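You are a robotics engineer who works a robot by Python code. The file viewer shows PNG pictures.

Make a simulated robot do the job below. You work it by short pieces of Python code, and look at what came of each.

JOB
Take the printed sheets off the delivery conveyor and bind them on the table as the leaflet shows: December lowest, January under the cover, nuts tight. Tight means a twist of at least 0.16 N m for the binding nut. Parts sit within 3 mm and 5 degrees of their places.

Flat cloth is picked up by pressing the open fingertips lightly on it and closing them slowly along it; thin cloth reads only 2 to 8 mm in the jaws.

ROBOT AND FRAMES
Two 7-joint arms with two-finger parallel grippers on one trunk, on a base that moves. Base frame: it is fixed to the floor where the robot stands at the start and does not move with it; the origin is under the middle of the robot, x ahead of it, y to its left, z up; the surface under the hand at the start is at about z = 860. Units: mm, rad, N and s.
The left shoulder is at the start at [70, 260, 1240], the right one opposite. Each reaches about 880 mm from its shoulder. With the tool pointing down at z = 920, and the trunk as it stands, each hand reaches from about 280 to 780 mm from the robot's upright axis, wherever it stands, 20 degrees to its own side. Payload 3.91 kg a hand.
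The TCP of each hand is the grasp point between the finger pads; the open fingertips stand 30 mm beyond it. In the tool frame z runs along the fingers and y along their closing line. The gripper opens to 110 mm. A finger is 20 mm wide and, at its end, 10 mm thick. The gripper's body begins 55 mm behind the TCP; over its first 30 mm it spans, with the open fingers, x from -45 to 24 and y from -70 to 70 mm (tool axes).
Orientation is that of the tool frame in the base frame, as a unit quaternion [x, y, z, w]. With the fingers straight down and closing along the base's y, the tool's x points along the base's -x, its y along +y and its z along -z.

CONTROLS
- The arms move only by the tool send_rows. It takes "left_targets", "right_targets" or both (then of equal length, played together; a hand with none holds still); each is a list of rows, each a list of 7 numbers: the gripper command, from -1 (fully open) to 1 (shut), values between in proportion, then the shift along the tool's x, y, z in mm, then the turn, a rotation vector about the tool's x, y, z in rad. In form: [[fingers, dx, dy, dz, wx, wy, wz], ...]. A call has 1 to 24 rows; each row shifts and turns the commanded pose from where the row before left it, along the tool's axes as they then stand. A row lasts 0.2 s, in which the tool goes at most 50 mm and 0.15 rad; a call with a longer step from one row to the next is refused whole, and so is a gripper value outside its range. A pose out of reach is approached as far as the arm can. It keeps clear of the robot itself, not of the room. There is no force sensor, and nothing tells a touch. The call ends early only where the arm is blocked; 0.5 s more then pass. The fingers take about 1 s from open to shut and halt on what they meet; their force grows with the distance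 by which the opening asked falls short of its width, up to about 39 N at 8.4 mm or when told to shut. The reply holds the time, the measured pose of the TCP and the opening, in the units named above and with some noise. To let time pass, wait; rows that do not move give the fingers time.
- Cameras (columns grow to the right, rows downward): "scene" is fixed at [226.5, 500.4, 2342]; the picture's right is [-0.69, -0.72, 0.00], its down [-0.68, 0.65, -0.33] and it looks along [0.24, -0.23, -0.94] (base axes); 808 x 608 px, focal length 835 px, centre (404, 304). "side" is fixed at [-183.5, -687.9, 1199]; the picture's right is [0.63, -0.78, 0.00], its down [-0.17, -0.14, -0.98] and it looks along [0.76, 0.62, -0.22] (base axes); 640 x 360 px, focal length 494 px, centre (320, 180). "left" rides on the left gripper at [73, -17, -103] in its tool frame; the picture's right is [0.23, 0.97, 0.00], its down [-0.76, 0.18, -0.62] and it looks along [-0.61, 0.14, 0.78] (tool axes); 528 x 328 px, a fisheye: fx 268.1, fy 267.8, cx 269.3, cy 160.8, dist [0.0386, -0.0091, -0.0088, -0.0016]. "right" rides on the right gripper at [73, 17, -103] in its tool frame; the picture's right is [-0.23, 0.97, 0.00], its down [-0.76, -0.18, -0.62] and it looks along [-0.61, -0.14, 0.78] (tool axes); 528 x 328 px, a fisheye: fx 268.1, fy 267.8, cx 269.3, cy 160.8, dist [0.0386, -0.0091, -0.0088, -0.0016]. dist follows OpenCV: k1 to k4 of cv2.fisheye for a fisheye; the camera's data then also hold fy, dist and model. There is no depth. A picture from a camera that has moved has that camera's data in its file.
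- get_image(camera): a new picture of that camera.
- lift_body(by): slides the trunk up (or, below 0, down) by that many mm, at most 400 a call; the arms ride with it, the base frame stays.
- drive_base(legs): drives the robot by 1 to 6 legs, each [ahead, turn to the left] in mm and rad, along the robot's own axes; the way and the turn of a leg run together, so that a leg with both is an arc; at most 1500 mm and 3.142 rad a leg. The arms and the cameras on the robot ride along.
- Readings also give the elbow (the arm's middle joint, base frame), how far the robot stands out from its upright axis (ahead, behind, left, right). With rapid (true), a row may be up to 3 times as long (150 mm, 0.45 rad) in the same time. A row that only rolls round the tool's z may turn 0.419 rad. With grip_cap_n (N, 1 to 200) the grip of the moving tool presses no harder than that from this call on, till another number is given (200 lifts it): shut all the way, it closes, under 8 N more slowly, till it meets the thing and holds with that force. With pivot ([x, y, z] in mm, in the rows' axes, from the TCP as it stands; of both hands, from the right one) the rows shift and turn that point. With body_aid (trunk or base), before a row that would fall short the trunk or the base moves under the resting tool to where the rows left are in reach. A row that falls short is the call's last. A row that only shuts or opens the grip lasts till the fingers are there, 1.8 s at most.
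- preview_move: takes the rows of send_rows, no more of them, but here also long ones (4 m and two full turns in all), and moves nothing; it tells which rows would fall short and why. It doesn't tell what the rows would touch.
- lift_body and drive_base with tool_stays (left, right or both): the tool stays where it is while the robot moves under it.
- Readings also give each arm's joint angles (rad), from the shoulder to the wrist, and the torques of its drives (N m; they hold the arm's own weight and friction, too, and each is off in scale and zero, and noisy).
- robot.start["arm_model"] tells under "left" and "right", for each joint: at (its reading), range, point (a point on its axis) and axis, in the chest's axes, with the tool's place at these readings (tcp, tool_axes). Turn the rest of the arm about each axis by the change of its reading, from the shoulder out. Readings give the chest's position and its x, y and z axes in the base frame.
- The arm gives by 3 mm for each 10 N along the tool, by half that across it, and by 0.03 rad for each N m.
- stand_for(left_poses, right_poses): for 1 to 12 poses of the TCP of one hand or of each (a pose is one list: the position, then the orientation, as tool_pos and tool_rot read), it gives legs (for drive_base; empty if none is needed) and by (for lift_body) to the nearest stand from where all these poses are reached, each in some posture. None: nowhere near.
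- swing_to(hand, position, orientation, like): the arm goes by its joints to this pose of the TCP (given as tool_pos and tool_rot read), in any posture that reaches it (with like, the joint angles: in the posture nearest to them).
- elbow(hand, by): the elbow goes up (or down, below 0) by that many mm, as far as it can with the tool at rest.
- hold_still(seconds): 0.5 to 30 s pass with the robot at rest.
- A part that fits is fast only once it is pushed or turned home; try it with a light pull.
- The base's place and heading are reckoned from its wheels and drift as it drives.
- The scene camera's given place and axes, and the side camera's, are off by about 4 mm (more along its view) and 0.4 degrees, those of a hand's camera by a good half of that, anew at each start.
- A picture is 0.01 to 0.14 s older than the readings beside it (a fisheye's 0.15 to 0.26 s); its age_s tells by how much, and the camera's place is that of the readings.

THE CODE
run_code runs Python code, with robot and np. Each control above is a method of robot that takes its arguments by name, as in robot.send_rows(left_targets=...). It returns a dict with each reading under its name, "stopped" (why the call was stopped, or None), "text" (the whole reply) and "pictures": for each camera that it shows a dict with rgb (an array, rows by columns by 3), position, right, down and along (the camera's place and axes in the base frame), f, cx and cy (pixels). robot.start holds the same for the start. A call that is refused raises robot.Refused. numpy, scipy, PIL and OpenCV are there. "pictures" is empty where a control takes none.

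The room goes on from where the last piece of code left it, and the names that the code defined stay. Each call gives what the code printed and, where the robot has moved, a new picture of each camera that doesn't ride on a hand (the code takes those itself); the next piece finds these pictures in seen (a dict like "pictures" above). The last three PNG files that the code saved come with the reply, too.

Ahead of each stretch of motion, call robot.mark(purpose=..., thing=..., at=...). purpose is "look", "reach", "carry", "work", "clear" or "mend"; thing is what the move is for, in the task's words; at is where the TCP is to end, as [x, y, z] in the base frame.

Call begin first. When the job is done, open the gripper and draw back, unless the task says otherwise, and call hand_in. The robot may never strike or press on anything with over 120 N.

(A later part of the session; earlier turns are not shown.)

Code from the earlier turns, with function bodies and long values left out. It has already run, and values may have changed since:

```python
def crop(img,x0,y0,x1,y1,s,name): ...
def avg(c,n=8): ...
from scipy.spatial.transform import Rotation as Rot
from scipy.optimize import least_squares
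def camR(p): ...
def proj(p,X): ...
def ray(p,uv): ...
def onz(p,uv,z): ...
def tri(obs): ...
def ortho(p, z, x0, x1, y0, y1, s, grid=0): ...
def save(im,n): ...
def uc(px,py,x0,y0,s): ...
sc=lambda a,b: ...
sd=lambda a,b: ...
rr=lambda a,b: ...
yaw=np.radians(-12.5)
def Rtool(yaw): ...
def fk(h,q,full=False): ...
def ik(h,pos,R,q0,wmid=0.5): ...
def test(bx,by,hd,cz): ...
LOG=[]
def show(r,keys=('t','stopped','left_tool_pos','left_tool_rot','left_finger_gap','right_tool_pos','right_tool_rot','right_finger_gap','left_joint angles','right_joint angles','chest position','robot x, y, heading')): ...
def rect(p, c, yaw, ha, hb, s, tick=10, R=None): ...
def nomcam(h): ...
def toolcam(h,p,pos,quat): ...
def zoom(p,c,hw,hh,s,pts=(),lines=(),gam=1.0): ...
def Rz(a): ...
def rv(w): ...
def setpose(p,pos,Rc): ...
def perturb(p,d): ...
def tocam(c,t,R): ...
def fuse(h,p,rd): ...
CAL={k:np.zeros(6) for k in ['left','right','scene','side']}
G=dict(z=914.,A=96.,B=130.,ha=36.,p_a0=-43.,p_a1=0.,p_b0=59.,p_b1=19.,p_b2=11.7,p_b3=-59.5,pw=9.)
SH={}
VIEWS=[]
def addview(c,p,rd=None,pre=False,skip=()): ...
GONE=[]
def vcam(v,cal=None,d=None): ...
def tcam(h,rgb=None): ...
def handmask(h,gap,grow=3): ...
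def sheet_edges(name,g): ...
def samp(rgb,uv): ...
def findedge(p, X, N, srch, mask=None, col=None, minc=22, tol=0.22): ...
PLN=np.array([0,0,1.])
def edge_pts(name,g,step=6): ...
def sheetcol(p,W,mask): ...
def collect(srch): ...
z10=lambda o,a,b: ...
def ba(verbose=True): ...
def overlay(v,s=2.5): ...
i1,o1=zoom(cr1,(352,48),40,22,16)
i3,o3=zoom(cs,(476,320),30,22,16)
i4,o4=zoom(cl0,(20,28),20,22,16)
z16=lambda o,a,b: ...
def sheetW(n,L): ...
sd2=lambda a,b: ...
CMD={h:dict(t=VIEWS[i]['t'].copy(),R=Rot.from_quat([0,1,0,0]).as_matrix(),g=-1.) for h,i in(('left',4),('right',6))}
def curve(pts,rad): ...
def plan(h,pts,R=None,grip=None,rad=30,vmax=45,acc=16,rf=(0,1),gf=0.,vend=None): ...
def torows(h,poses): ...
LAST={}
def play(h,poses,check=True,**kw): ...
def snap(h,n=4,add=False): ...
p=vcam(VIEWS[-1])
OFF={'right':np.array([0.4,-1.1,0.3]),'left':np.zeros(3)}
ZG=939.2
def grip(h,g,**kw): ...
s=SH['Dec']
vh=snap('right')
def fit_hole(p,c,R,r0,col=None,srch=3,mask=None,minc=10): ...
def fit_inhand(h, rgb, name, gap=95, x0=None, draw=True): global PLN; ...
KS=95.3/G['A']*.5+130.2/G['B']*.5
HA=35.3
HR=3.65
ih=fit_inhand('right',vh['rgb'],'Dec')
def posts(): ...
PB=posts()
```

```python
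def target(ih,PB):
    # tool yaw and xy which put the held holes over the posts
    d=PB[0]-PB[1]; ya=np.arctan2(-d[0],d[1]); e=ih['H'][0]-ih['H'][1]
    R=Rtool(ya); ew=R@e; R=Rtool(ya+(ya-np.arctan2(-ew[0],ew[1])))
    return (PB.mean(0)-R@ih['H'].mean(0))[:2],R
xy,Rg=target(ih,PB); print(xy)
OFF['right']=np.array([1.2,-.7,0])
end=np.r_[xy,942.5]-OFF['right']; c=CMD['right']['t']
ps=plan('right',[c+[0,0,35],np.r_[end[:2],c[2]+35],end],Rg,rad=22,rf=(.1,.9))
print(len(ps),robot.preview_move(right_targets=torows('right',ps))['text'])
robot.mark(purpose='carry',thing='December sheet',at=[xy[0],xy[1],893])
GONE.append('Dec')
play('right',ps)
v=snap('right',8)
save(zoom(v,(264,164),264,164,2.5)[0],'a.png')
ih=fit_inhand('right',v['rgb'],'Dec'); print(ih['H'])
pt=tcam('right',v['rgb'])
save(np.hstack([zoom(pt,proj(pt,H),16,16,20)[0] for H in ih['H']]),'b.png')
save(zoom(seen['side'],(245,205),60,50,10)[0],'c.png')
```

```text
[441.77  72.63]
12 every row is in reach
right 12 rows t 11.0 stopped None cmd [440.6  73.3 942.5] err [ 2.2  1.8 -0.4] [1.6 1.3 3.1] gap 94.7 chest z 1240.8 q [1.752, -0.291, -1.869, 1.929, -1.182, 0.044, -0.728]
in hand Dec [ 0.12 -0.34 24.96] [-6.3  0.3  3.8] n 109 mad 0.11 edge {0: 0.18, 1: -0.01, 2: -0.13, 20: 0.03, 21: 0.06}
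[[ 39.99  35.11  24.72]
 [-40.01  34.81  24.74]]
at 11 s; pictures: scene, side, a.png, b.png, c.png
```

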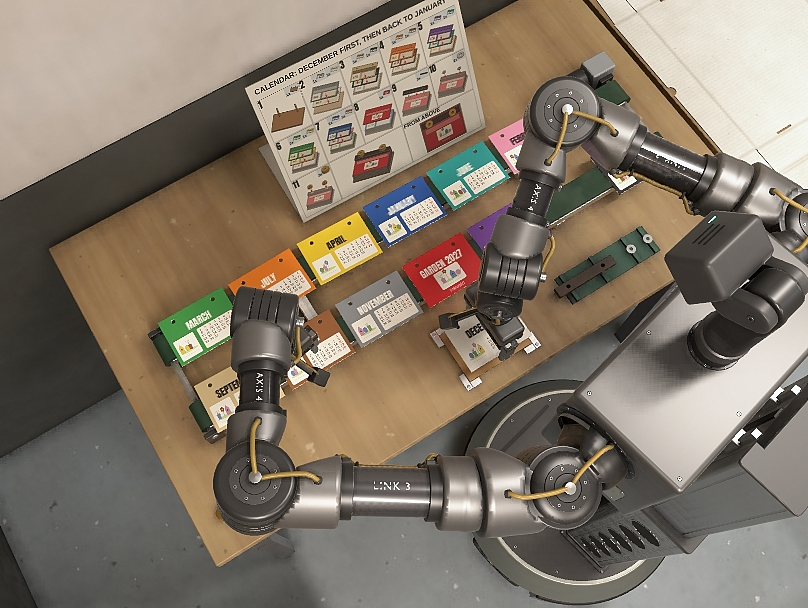

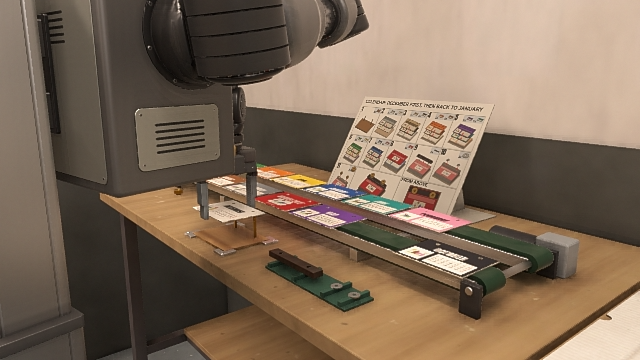

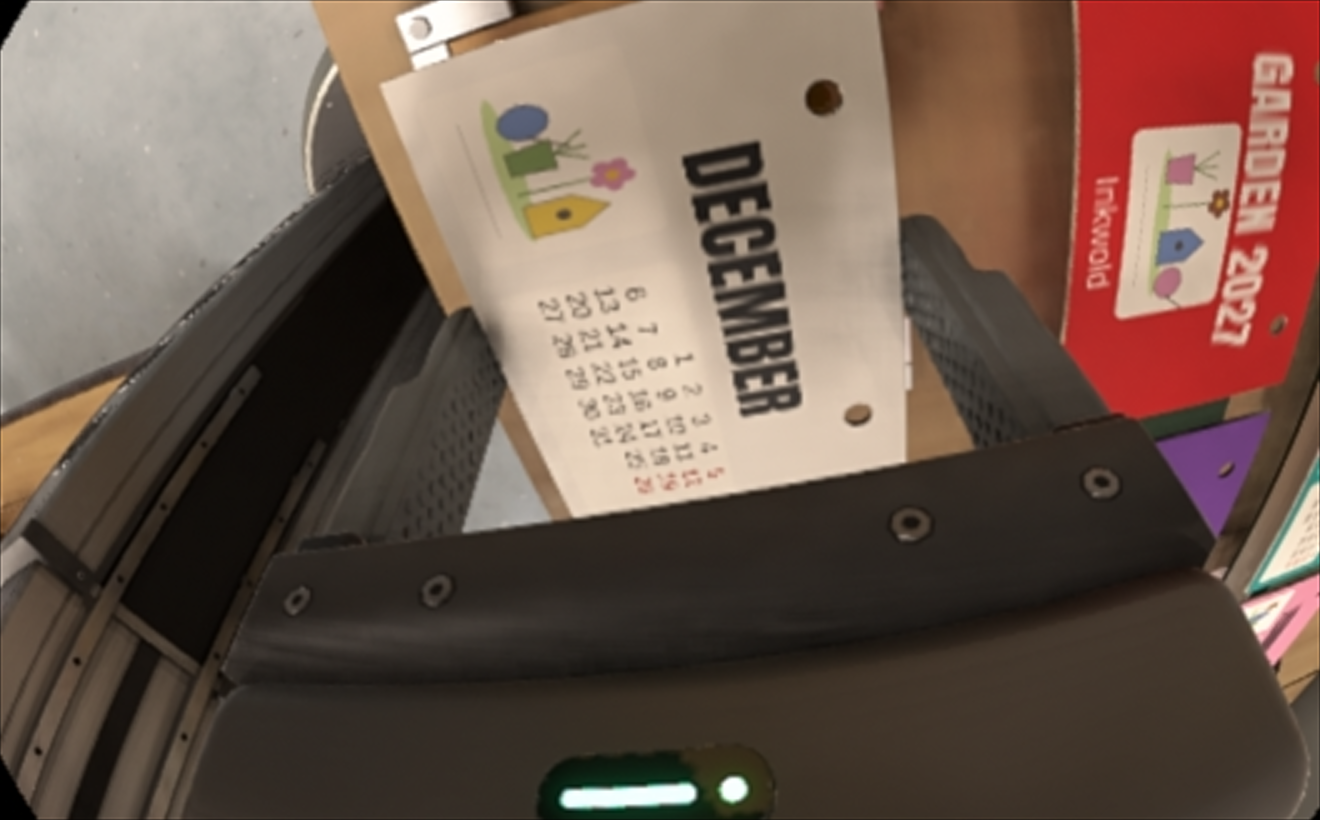

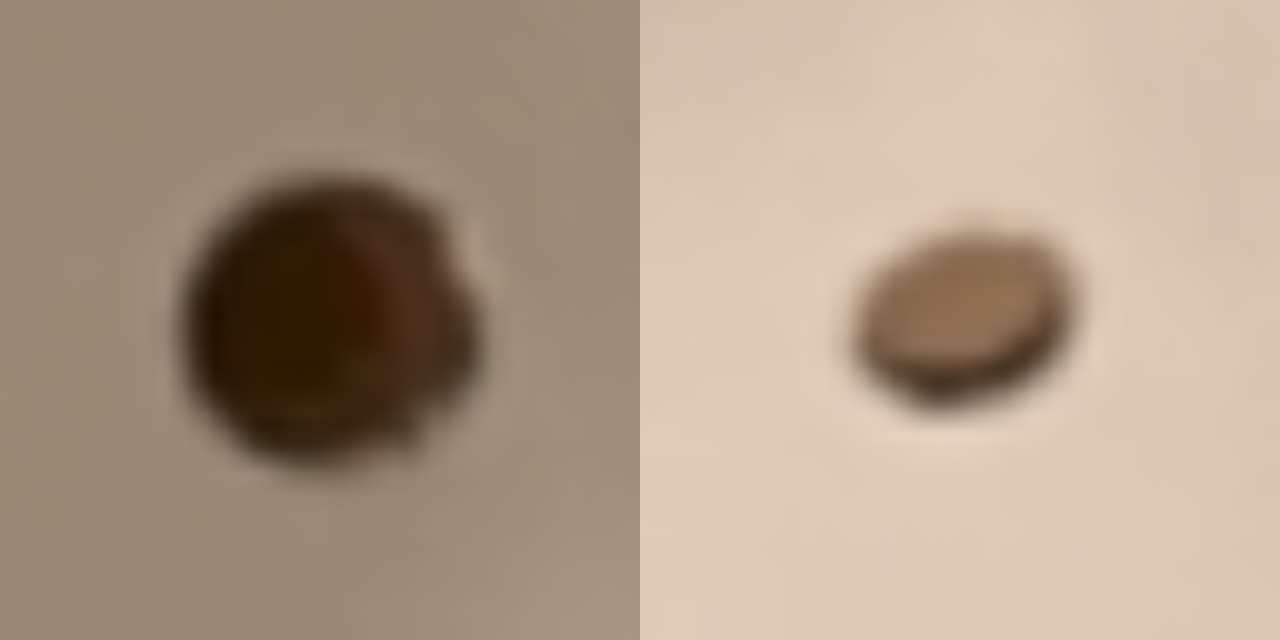

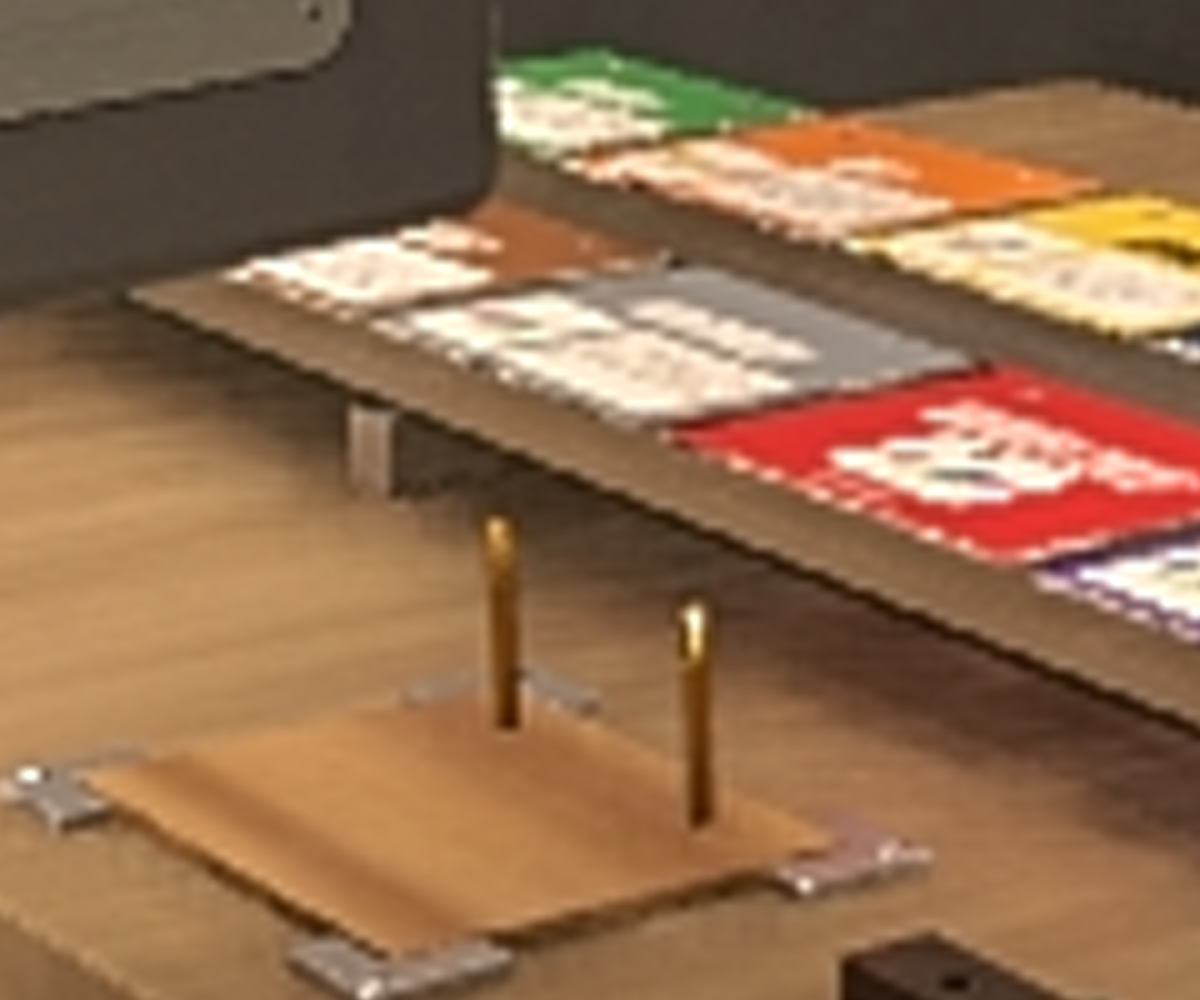

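```python
VIEWS.append(v); v['skip']={'Nov','Jan','Apr','Jun','May'}
collect(3); ba(False); collect(2); ba()
PB=posts(); print(PB)
ih=fit_inhand('right',v['rgb'],'Dec')
def toolpose(v): return v['t']+v['d'][:3], rv(v['d'][3:])@v['R']
t,R=toolpose(v); Hw=ih['H']@R.T+t; print('tool',t,'holes',Hw,'hole-post (a,b)',(Hw-PB)@Rz(yaw))
p=vcam(v); an=np.linspace(0,2*np.pi,40); C=np.stack([np.cos(an),np.sin(an),0*an],1)
def stretch(im,lo=1,hi=40):
    a=im.astype(float); l=np.percentile(a,lo,axis=(0,1)); h_=np.percentile(a,hi,axis=(0,1)); return np.clip((a-l)/(h_-l)*255,0,255).astype(np.uint8)
uv=proj(p,Hw[0]); q=dict(p); q['rgb']=np.clip((p['rgb'].astype(float)-[35,15,0])*[4,6,8],0,255).astype(np.uint8)
i1=zoom(q,uv,14,14,22)[0]; i2=zoom(q,uv,14,14,22,lines=[proj(p,C*3+np.r_[PB[0,:2],z]) for z in(907,897)])[0]
save(np.hstack([i1,i2]),'a.png')
cs=vcam(VIEWS[0]); cr0=vcam(VIEWS[5])
c0=np.array([441.8,72.6,862.6])+Rz(yaw)@[-50,65,0]
save(np.hstack([rect(x,c0,yaw,22,22,12,5) for x in(p,cs)]),'b.png')
c1=np.array([441.8,72.6,862.6])+Rz(yaw)@[55,-65,0]
save(np.hstack([rect(x,c1,yaw,22,22,12,5) for x in(p,cs,vcam(VIEWS[6]))]),'c.png')
```

```text
scene ['Mar', 'Jul', 'Apr', 'Jan', 'Jun', 'Feb', 'Sep', 'Nov', 'Cov', 'May', 'Dec', 'Oct'] n 1424 mad 0.07 d [0. 0. 0. 0. 0. 0.]
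scene ['Apr', 'Jan', 'Jun', 'Feb', 'Nov', 'Cov'] n 722 mad 0.07 d [0. 0. 0. 0. 0. 0.]
left ['Nov', 'Cov'] n 97 mad 0.17 d [-0.    0.07 -0.11  0.1   0.14 -0.05]
left ['Apr', 'Sep', 'Aug', 'Nov'] n 333 mad 0.14 d [-0.06  0.08 -0.67  0.    0.06 -0.14]
right ['May'] n 109 mad 0.15 d [-0.1  -0.03 -0.08 -0.    0.18 -0.04]
right ['Cov', 'May', 'Dec'] n 236 mad 0.13 d [-0.08 -0.14 -0.16  0.05  0.22 -0.32]
right ['Feb', 'Dec'] n 120 mad 0.16 d [ 0.42  0.36 -0.23  0.23  0.67  0.36]
right ['Feb', 'Dec'] n 81 mad 0.21 d [-0.08 -0.28  1.15 -0.35 -0.68 -0.37]
right ['Cov'] n 17 mad 0.13 d [-0.07 -0.05  0.09 -0.07 -0.08 -0.03]
left tips [-0.26  0.16 -0.1   0.23  0.53 -0.1  -0.19 -0.13]
right tips [ 0.39  0.32  0.06 -0.2  -0.35 -0.23 -0.12  0.06]
left [-2.39  0.19  0.93  1.63  2.64 -2.78]
right [ 0.43 -3.18 -0.49  0.12  3.26  2.6 ]
scene [-2.69 -1.73  2.43 -0.71  4.28 -0.56]
side [-7.66  0.66  0.3  -1.3   4.42  2.48]
pre [-1.57  0.75  0.14]
sd [0.34 0.32 0.33 1.57 2.26 1.36 0.31 0.3  0.3  1.41 1.66 1.44] [0.48 0.18 0.21]
{'z': 912.32, 'A': 96.37, 'B': 131.02, 'ha': 36.0, 'p_a0': -41.59, 'p_a1': 0.73, 'p_b0': 59.01, 'p_b1': 19.4, 'p_b2': 11.99, 'p_b3': -59.13, 'pw': 9.27}
{'Mar': [805.2, 436.4, -11.5], 'Jul': [775.9, 295.6, -10.0], 'Apr': [746.5, 155.0, -13.6], 'Jan': [716.9, 14.6, -12.9], 'Jun': [687.4, -126.0, -11.3], 'Feb': [658.1, -266.5, -13.6], 'Sep': [667.7, 465.2, -13.6], 'Aug': [638.1, 324.4, -11.5], 'Nov': [608.7, 183.7, -12.8], 'Cov': [579.2, 43.4, -11.6], 'May': [549.7, -97.1, -11.5], 'Dec': [520.6, -237.9, -12.2], 'Oct': [491.0, -378.4, -11.7]}
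[[484.55 104.48 862.5 ]
 [467.35  26.05 862.5 ]]
in hand Dec [ 0.12 -0.34 24.95] [-6.5  0.2  3.8] n 109 mad 0.11 edge {0: 0.18, 1: -0.01, 2: -0.13, 20: 0.03, 21: 0.06}
tool [442.68  74.04 941.87] holes [[485.35 105.91 917.24]
 [468.34  27.74 916.93]] hole-post (a,b) [[ 0.46  1.57 54.74]
 [ 0.59  1.86 54.43]]
at 11 s; pictures: a.png, b.png, c.png
```

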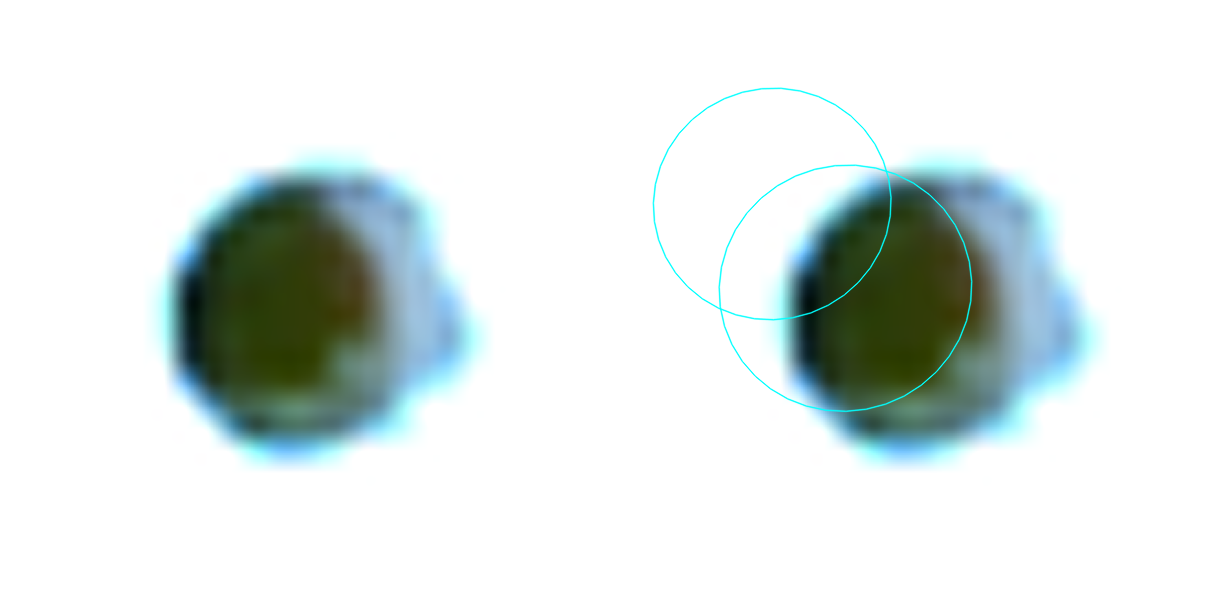

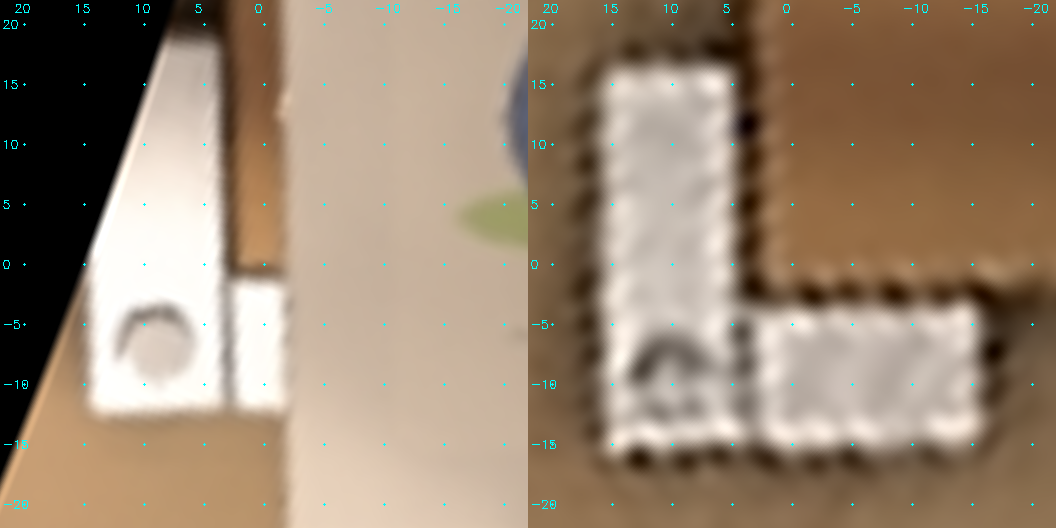

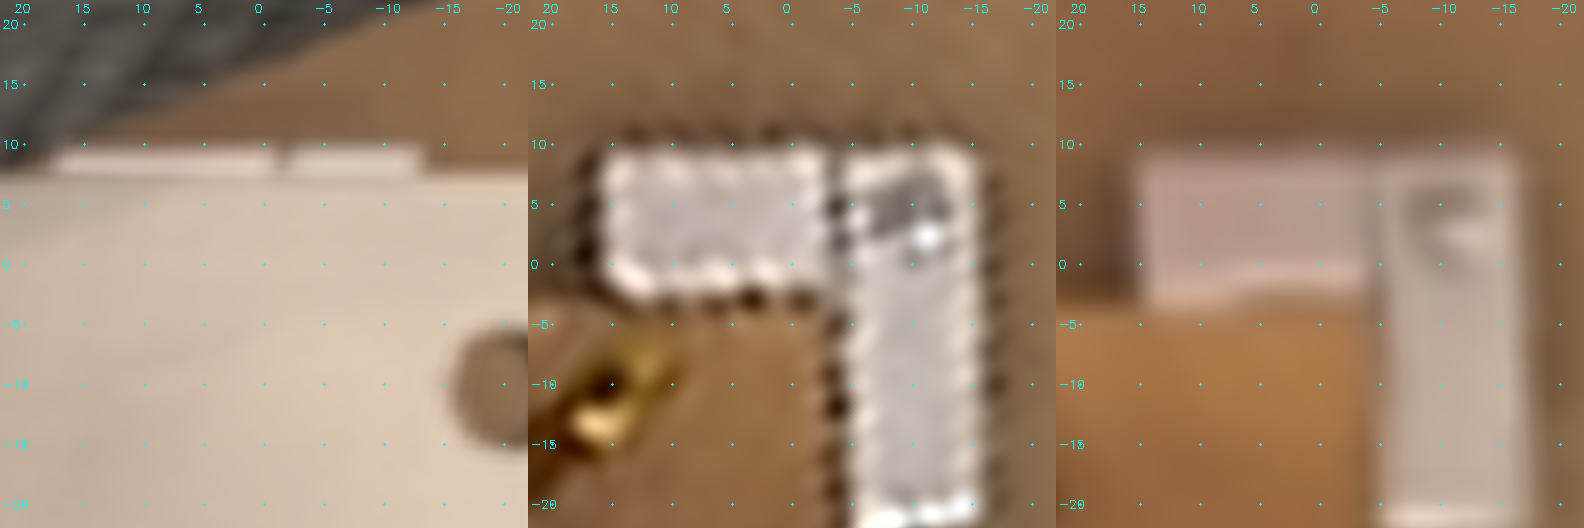

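```python
def sink(h,dxy,steps,R=None):
    c=CMD[h]; t=c['t'].copy(); t[:2]+=dxy; out=[]
    for s in steps:
        t=t-[0,0,s]; out.append((t.copy(),c['R'] if R is None else R,c['g']))
    return out
robot.mark(purpose='carry',thing='December sheet',at=[441.8,72.6,892.5])
play('right',sink('right',(Rz(yaw)@[-.4,-1.7,0])[:2],[1.5,2.5,3,4,4]))
v=snap('right',6)
ih=fit_inhand('right',v['rgb'],'Dec'); print(ih['H'])
pt=tcam('right',v['rgb'])
save(np.hstack([zoom(pt,proj(pt,H),20,20,16)[0] for H in ih['H']]),'a.png')
save(zoom(v,(264,164),264,164,2.5)[0],'b.png')
save(zoom(avg('side',4),(240,215),55,42,10)[0],'c.png')
```

```text
right 5 rows t 12.4 stopped None cmd [439.8  71.8 927.5] err [ 2.1 -0.4  0. ] [ 2.8 -0.3  4.3] gap 94.7 chest z 1240.8 q [1.723, -0.297, -1.897, 1.92, -1.173, 0.012, -0.735]
in hand Dec [ 0.12 -0.29 24.77] [-8.2 -4.7  3.9] n 81 mad 0.11 edge {0: 0.06, 1: -0.01, 2: -0.04, 20: -0.27, 21: -0.04}
[[ 39.98  35.17  24.67]
 [-40.02  34.85  24.29]]
at 12 s; pictures: scene, side, a.png, b.png, c.png
```

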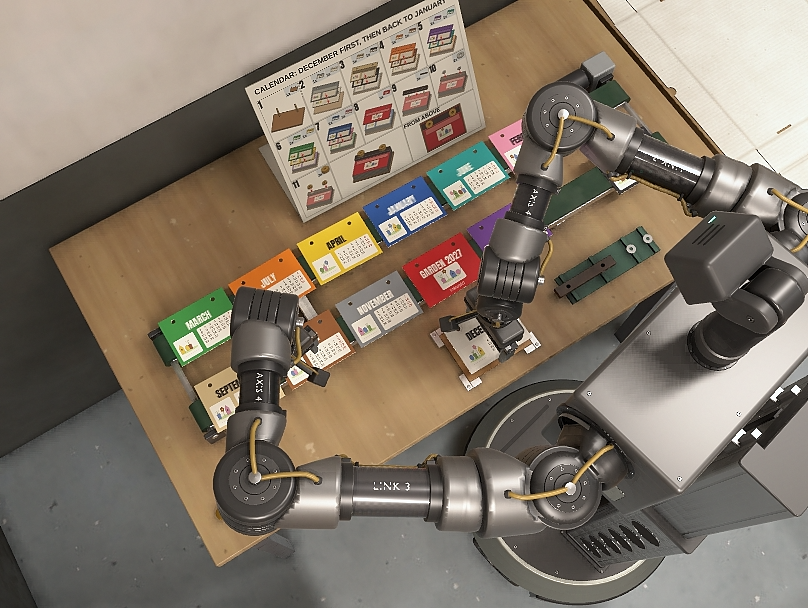

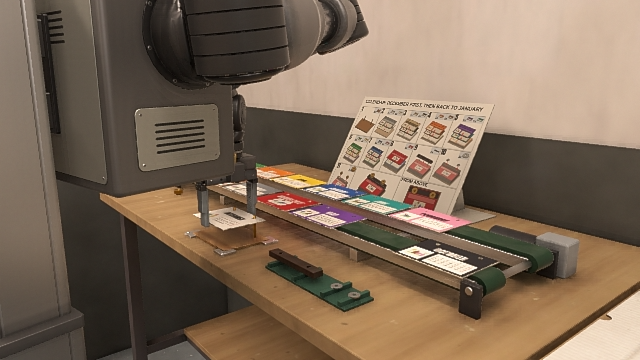

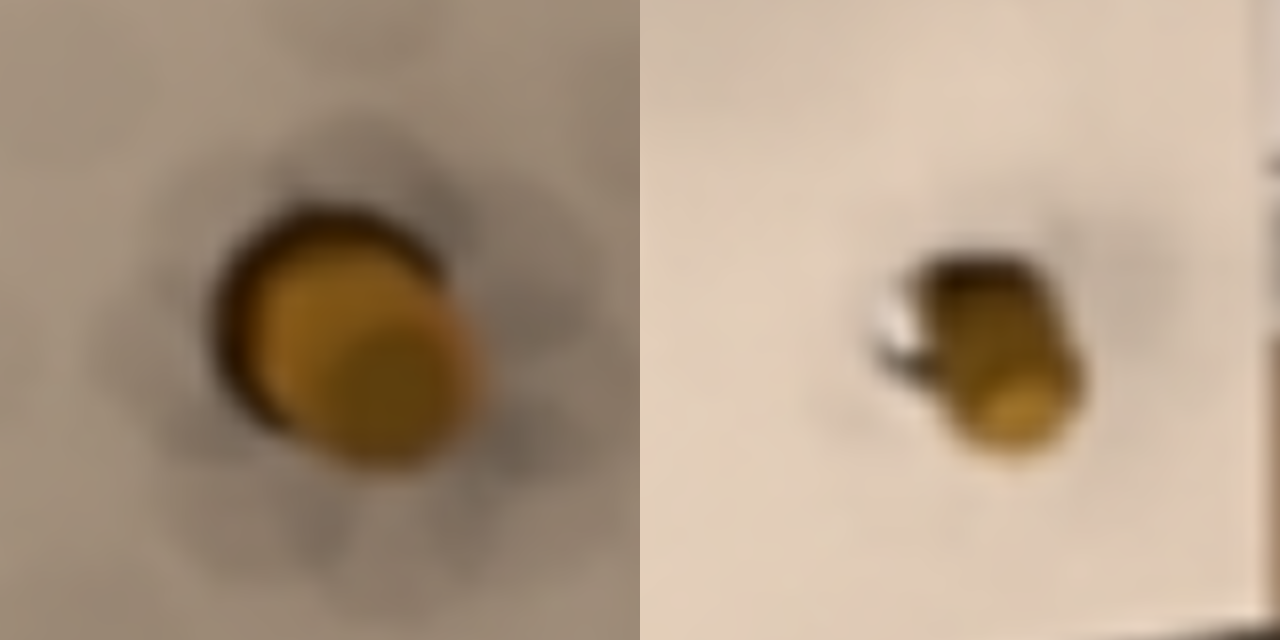

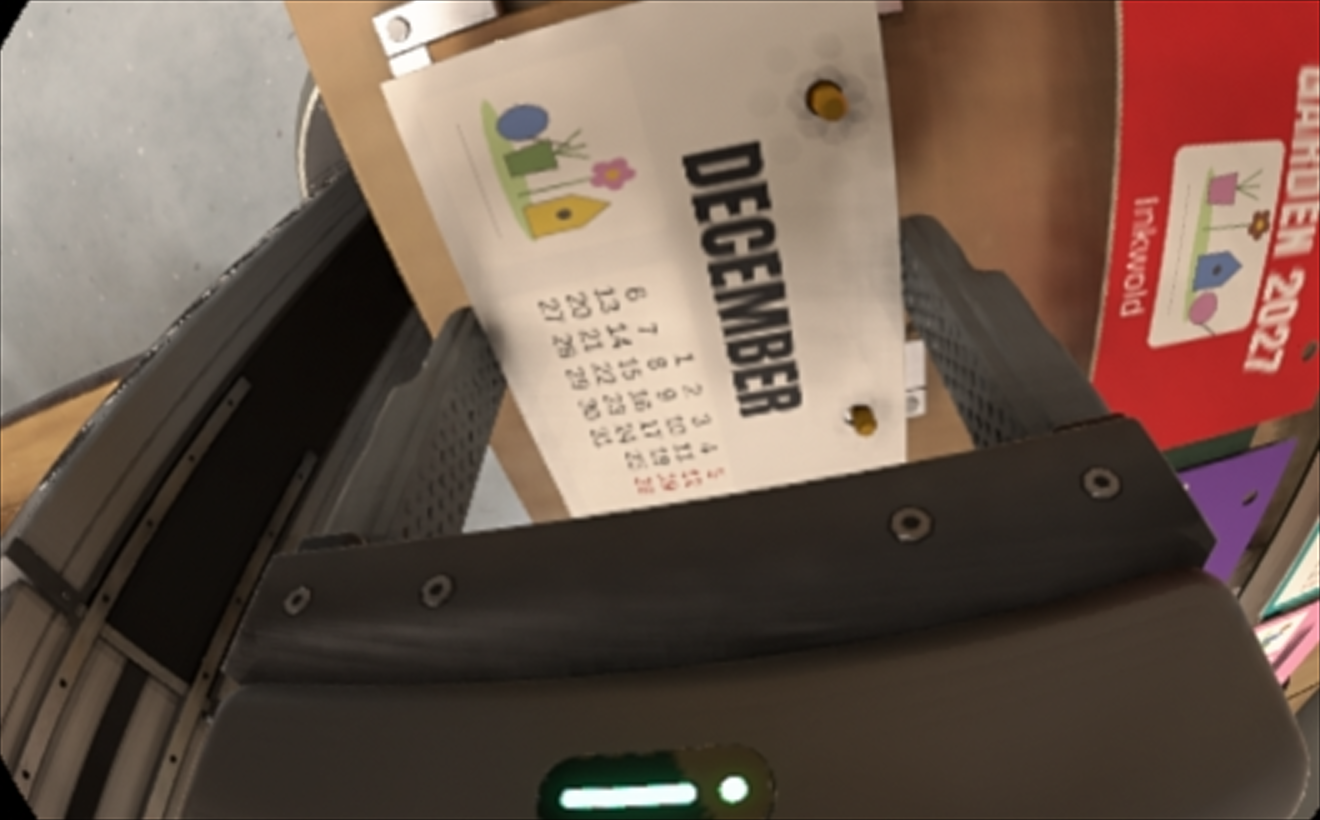

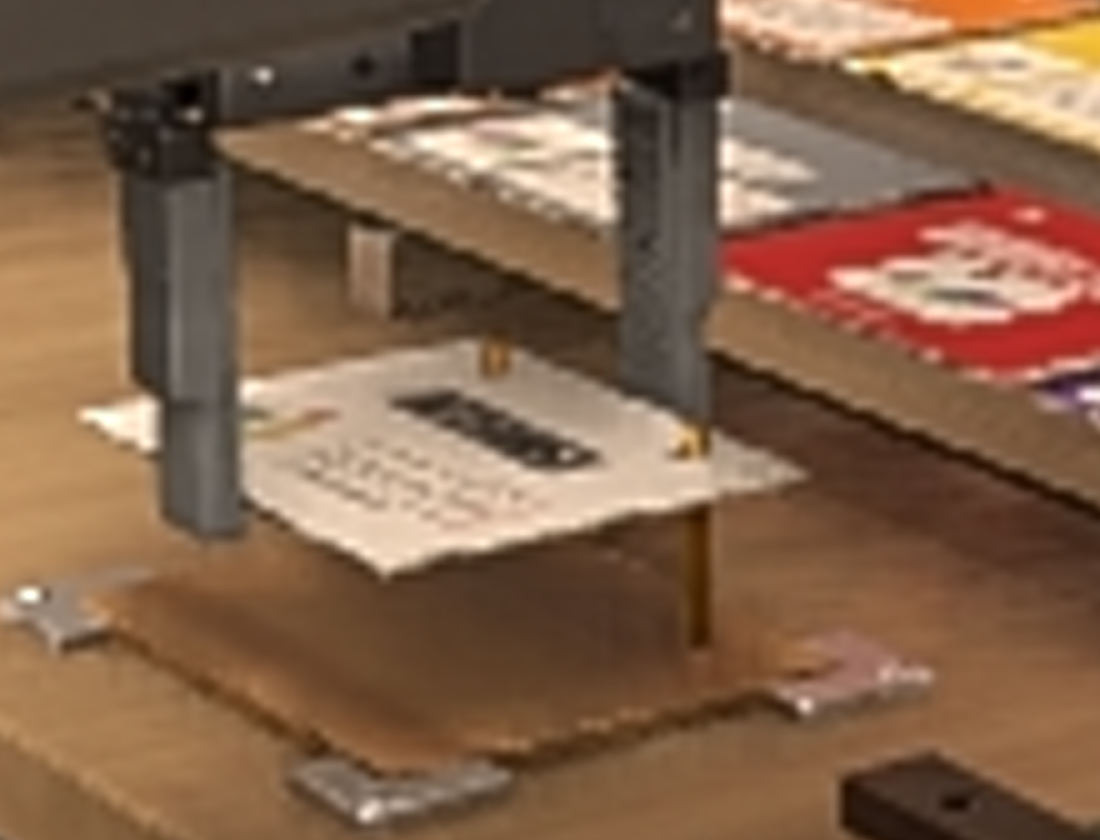

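```python
VT=v
pt=tcam('right',v['rgb']); p=vcam(v)
for H,q in zip(ih['H'],[(388,390),(1015-640,412)]):
    o=zoom(pt,proj(pt,H),20,20,16)[1]; uv=z16(o,*q)
    print([ (onz(p,uv,z)).round(2) for z in(909,910)],[onz(pt,uv,z).round(2) for z in(17,18,19)])
robot.mark(purpose='carry',thing='December sheet',at=[441.8,72.6,893.2])
play('right',plan('right',[CMD['right']['t']+[0,0,893.4-927.5]],vmax=14,acc=8))
v1=snap('right',4)
robot.mark(purpose='clear',thing='December sheet',at=[441.8,72.6,960])
grip('right',-1)
v2=snap('right',4)
save(np.vstack([zoom(v1,(264,120),200,120,3)[0],zoom(v2,(264,120),200,120,3)[0]]),'a.png')
save(zoom(avg('side',4),(240,225),55,42,10)[0],'b.png')
ih2=fit_inhand('right',v2['rgb'],'Dec',110,x0=np.array([0,0,29.5,0,0,0.])); print(ih2['H'])
```

```text
[array([484.2 , 103.21, 909.  ]), array([484.08, 103.51, 910.  ])] [array([39.86, 35.13, 17.  ]), array([39.58, 35.3 , 18.  ]), array([39.3 , 35.48, 19.  ])]
[array([467.74,  26.01, 909.  ]), array([467.76,  26.95, 910.  ])] [array([-38.18,  35.12,  17.  ]), array([-39.11,  35.3 ,  18.  ]), array([-40.04,  35.48,  19.  ])]
right 5 rows t 14.1 stopped None cmd [439.8  71.8 893.4] err [1.8 0.  1.6] [-0.3 -2.8  4.3] gap 94.4 chest z 1240.9 q [1.656, -0.309, -1.958, 1.88, -1.152, -0.045, -0.768]
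right 1 rows t 15.0 stopped None cmd [439.8  71.8 893.4] err [ 0.7  0.8 -2. ] [0.  0.  4.3] gap 110.0 chest z 1240.7 q [1.649, -0.312, -1.965, 1.874, -1.15, -0.051, -0.77]
in hand Dec [-0.88  2.15 26.92] [-5.9  5.8 -0.4] n 115 mad 0.12 edge {0: 0.07, 1: -0.01, 2: -0.07, 20: -0.31, 21: -0.07}
[[ 39.13  37.44  26.48]
 [-40.87  37.47  26.94]]
at 15 s; pictures: scene, side, a.png, b.png
```

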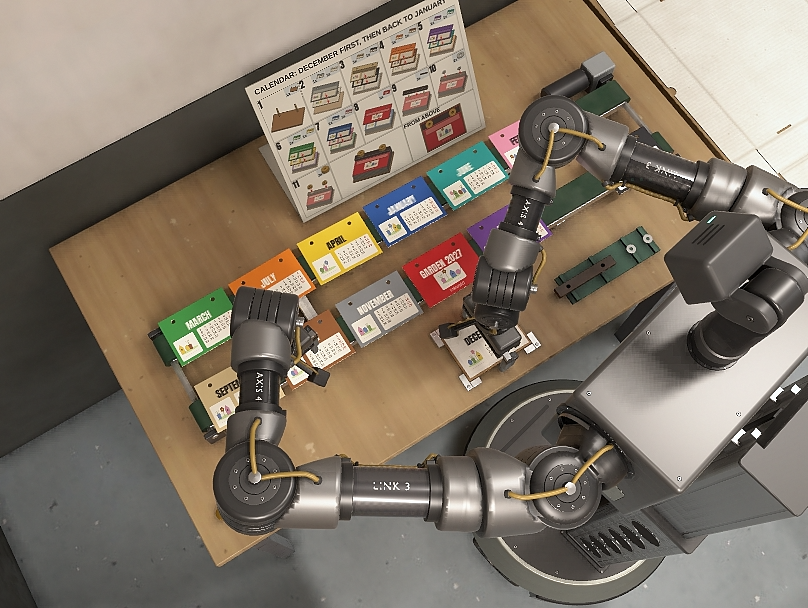

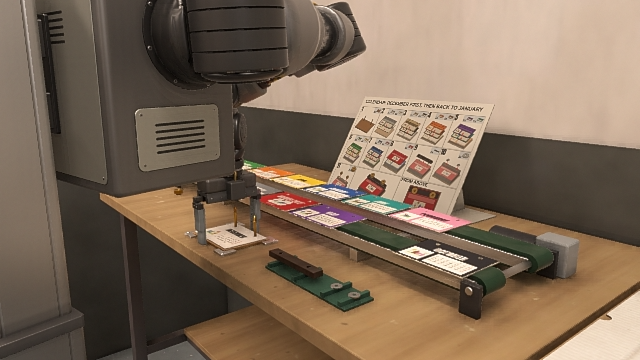

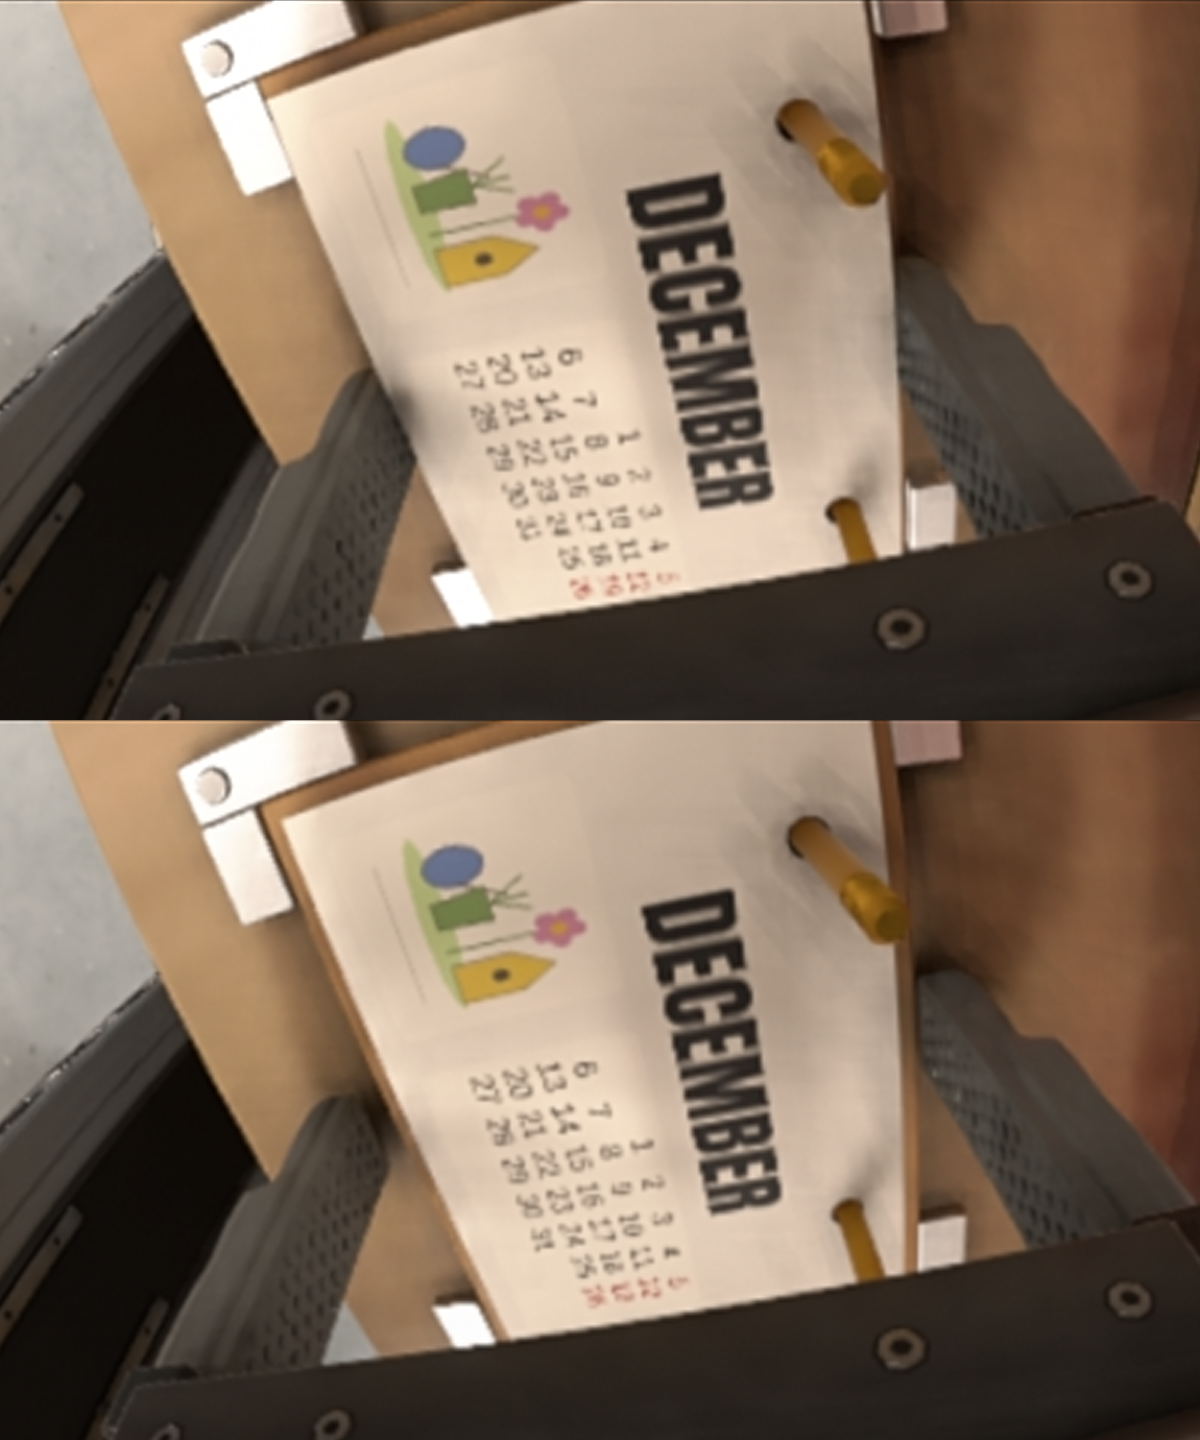

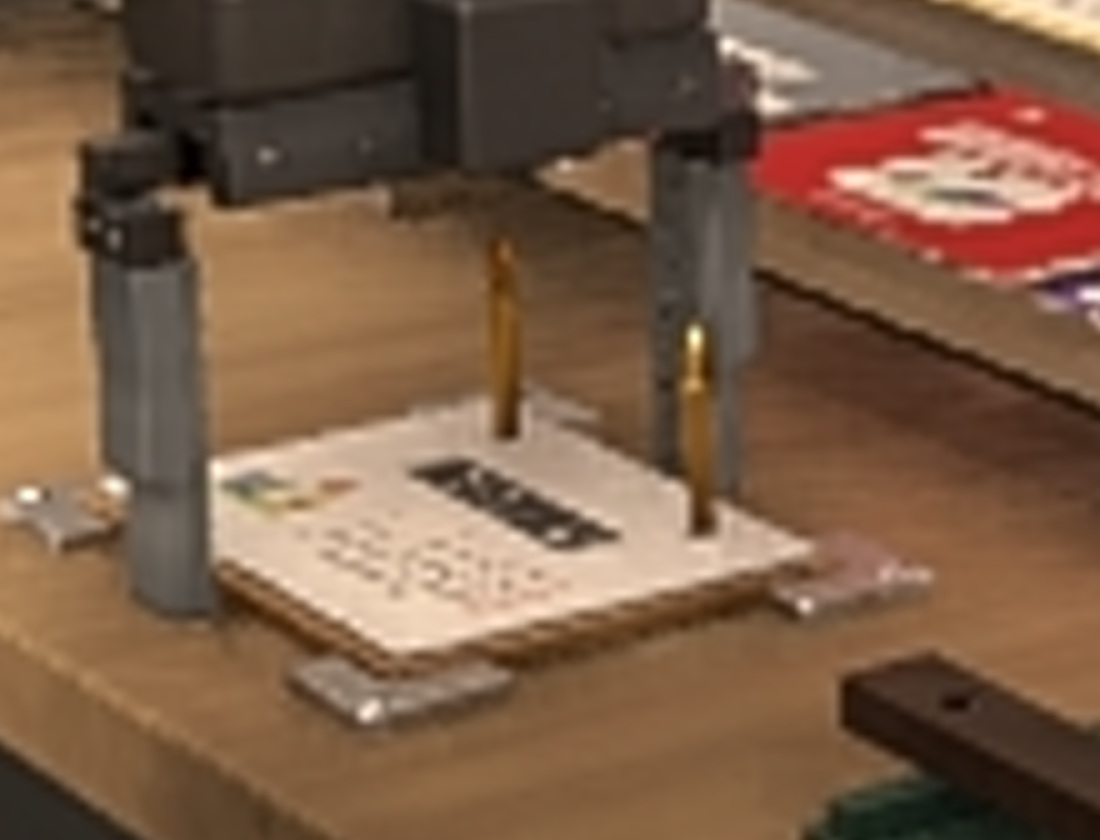

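```python
def fkw(h,r):
    T,R=fk(h,r[h+'_joint angles']); Rb=Rz(0.0014)
    return Rb@T+[119.6,-0.5,r['chest position'][2]],Rb@R
for r_ in LOG:
    T,R=fkw('right',r_); print(r_['t'],np.array(r_['right_tool_pos']),T,np.array(r_['right_tool_pos'])-T,r_['chest position'],r_['chest axes'][0],r_['right_joint torques'],r_['left_tool_pos'])
for vv in(VIEWS[-1],VT,v1,v2): print(vv['t'],Rot.from_matrix(vv['R']@Rtool(np.radians(-12.3)).T).as_rotvec()*1e3)
ih1=fit_inhand('right',v1['rgb'],'Dec'); print(ih1['H'])
```

```text
1.9 [ 431.9  -44.6 1163.5] [ 432.57  -44.92 1164.74] [-0.67  0.32 -1.24] [118.7, -0.4, 1240.8] [1.0, 0.0014, 0.001] [14.14, 3.0, 5.44, -2.34, -0.25, -0.07, 0.06] [619.9, 387.0, 1000.0]
5.6 [ 521.4 -238.2  966.2] [ 521.82 -239.26  966.47] [-0.42  1.06 -0.27] [120.3, -0.5, 1237.8] [1.0, 0.0014, -0.0001] [15.75, -0.33, 5.52, 0.71, -0.21, -0.13, -0.02] [621.5, 387.7, 1000.4]
6.6 [ 522.3 -238.5  938.7] [ 521.91 -238.89  938.85] [ 0.39  0.39 -0.15] [120.4, -0.6, 1237.8] [1.0, 0.0014, -0.0002] [16.39, 0.05, 5.54, 1.16, -0.13, -0.1, 0.02] [621.6, 387.6, 1000.5]
8.2 [ 522.6 -236.8  937.9] [ 521.85 -238.05  939.26] [ 0.75  1.25 -1.36] [120.4, -0.6, 1237.8] [1.0, 0.0014, -0.0002] [16.66, -0.76, 5.82, 1.13, -0.24, -0.01, 0.0] [621.5, 387.6, 1000.4]
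11.0 [442.8  75.1 942.1] [442.75  72.71 942.06] [0.05 2.39 0.04] [120.2, -1.4, 1240.8] [1.0, 0.0014, -0.0002] [15.2, 3.01, 6.6, 0.21, -0.15, -0.11, -0.03] [621.5, 387.7, 1000.5]
12.4 [441.9  71.4 927.5] [441.94  71.81 927.83] [-0.04 -0.41 -0.33] [120.2, -1.3, 1240.8] [1.0, 0.0014, -0.0001] [14.86, 3.03, 6.07, 0.04, -0.06, -0.04, 0.04] [621.4, 387.8, 1000.4]
14.1 [441.6  71.8 895. ] [441.72  71.11 896.29] [-0.12  0.69 -1.29] [119.9, -1.8, 1240.9] [1.0, 0.0013, 0.0001] [12.54, 0.36, 5.24, 0.89, 0.68, 0.09, 0.08] [620.7, 386.5, 999.8]
15.0 [440.5  72.6 891.4] [441.7   71.38 892.59] [-1.2   1.22 -1.19] [120.2, -1.5, 1240.7] [1.0, 0.0016, -0.0002] [15.76, 2.23, 6.54, 0.95, -0.23, -0.05, 0.01] [621.0, 386.8, 1000.0]
[442.76  74.09 941.78] [4.05 1.08 4.26]
[441.37  71.99 927.65] [3.36 0.65 5.3 ]
[441.6   71.65 895.01] [ 0.24 -1.94  6.86]
[440.78  72.12 891.29] [0.39 0.05 6.14]
in hand Dec [ 0.11 -0.22 22.68] [-45.  -17.8   0.8] n 103 mad 0.13 edge {0: 0.13, 1: -0.08, 2: 0.07, 20: -0.27, 21: -0.09}
[[ 40.09  35.09  21.8 ]
 [-39.9   34.99  20.38]]
at 15 s; pictures: none, as the robot has not moved
```

```python
def wrench(h,ra,rb):
    T,R,pts,axs=fk(h,ra[h+'_joint angles'],True)
    J=np.array([np.r_[np.cross(a,(T-p)/1000),a] for a,p in zip(axs,pts)])
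    dt=np.array(ra[h+'_joint torques'])-rb[h+'_joint torques']; w=1/np.array([.4,.4,.3,.3,.1,.06,.05])
    A=np.r_[J*w[:,None],np.c_[np.zeros((3,3)),np.eye(3)/.3]]
    return np.linalg.lstsq(A,np.r_[-dt*w,0,0,0],rcond=None)[0]
print(wrench('right',LOG[-2],LOG[-1]),wrench('right',LOG[-3],LOG[-4]))
BC=np.array([441.8,72.6,0])
vs=[VIEWS[-1],VT,v1,v2]
c0=BC+[0,0,859]+Rz(yaw)@[-50,65,0]; c1=BC+[0,0,859]+Rz(yaw)@[55,-60,0]; c2=BC+[0,0,859]+Rz(yaw)@[55,55,0]
save(np.vstack([np.hstack([rect(vcam(x),c,yaw,18,18,9,5) for x in vs+[VIEWS[0]]]) for c in(c0,c1,c2)]),'a.png')
save(np.vstack([np.hstack([rect(vcam(x),np.r_[PB[0,:2],z],yaw,10,10,20,2) for x in vs[1:]]) for z in(909.5,865)]),'b.png')
sn=avg('scene',6); cs2=perturb(sn,CAL['scene'])
save(np.hstack([rect(x,BC+[0,0,863.5],yaw,70,85,5) for x in(vcam(VIEWS[0]),cs2)]),'c.png')
```

```text
[ 2.02 -3.3  10.36  0.19 -0.06  0.07] [-0.29 -0.22  1.89  0.03 -0.14  0.07]
at 15 s; pictures: a.png, b.png, c.png
```

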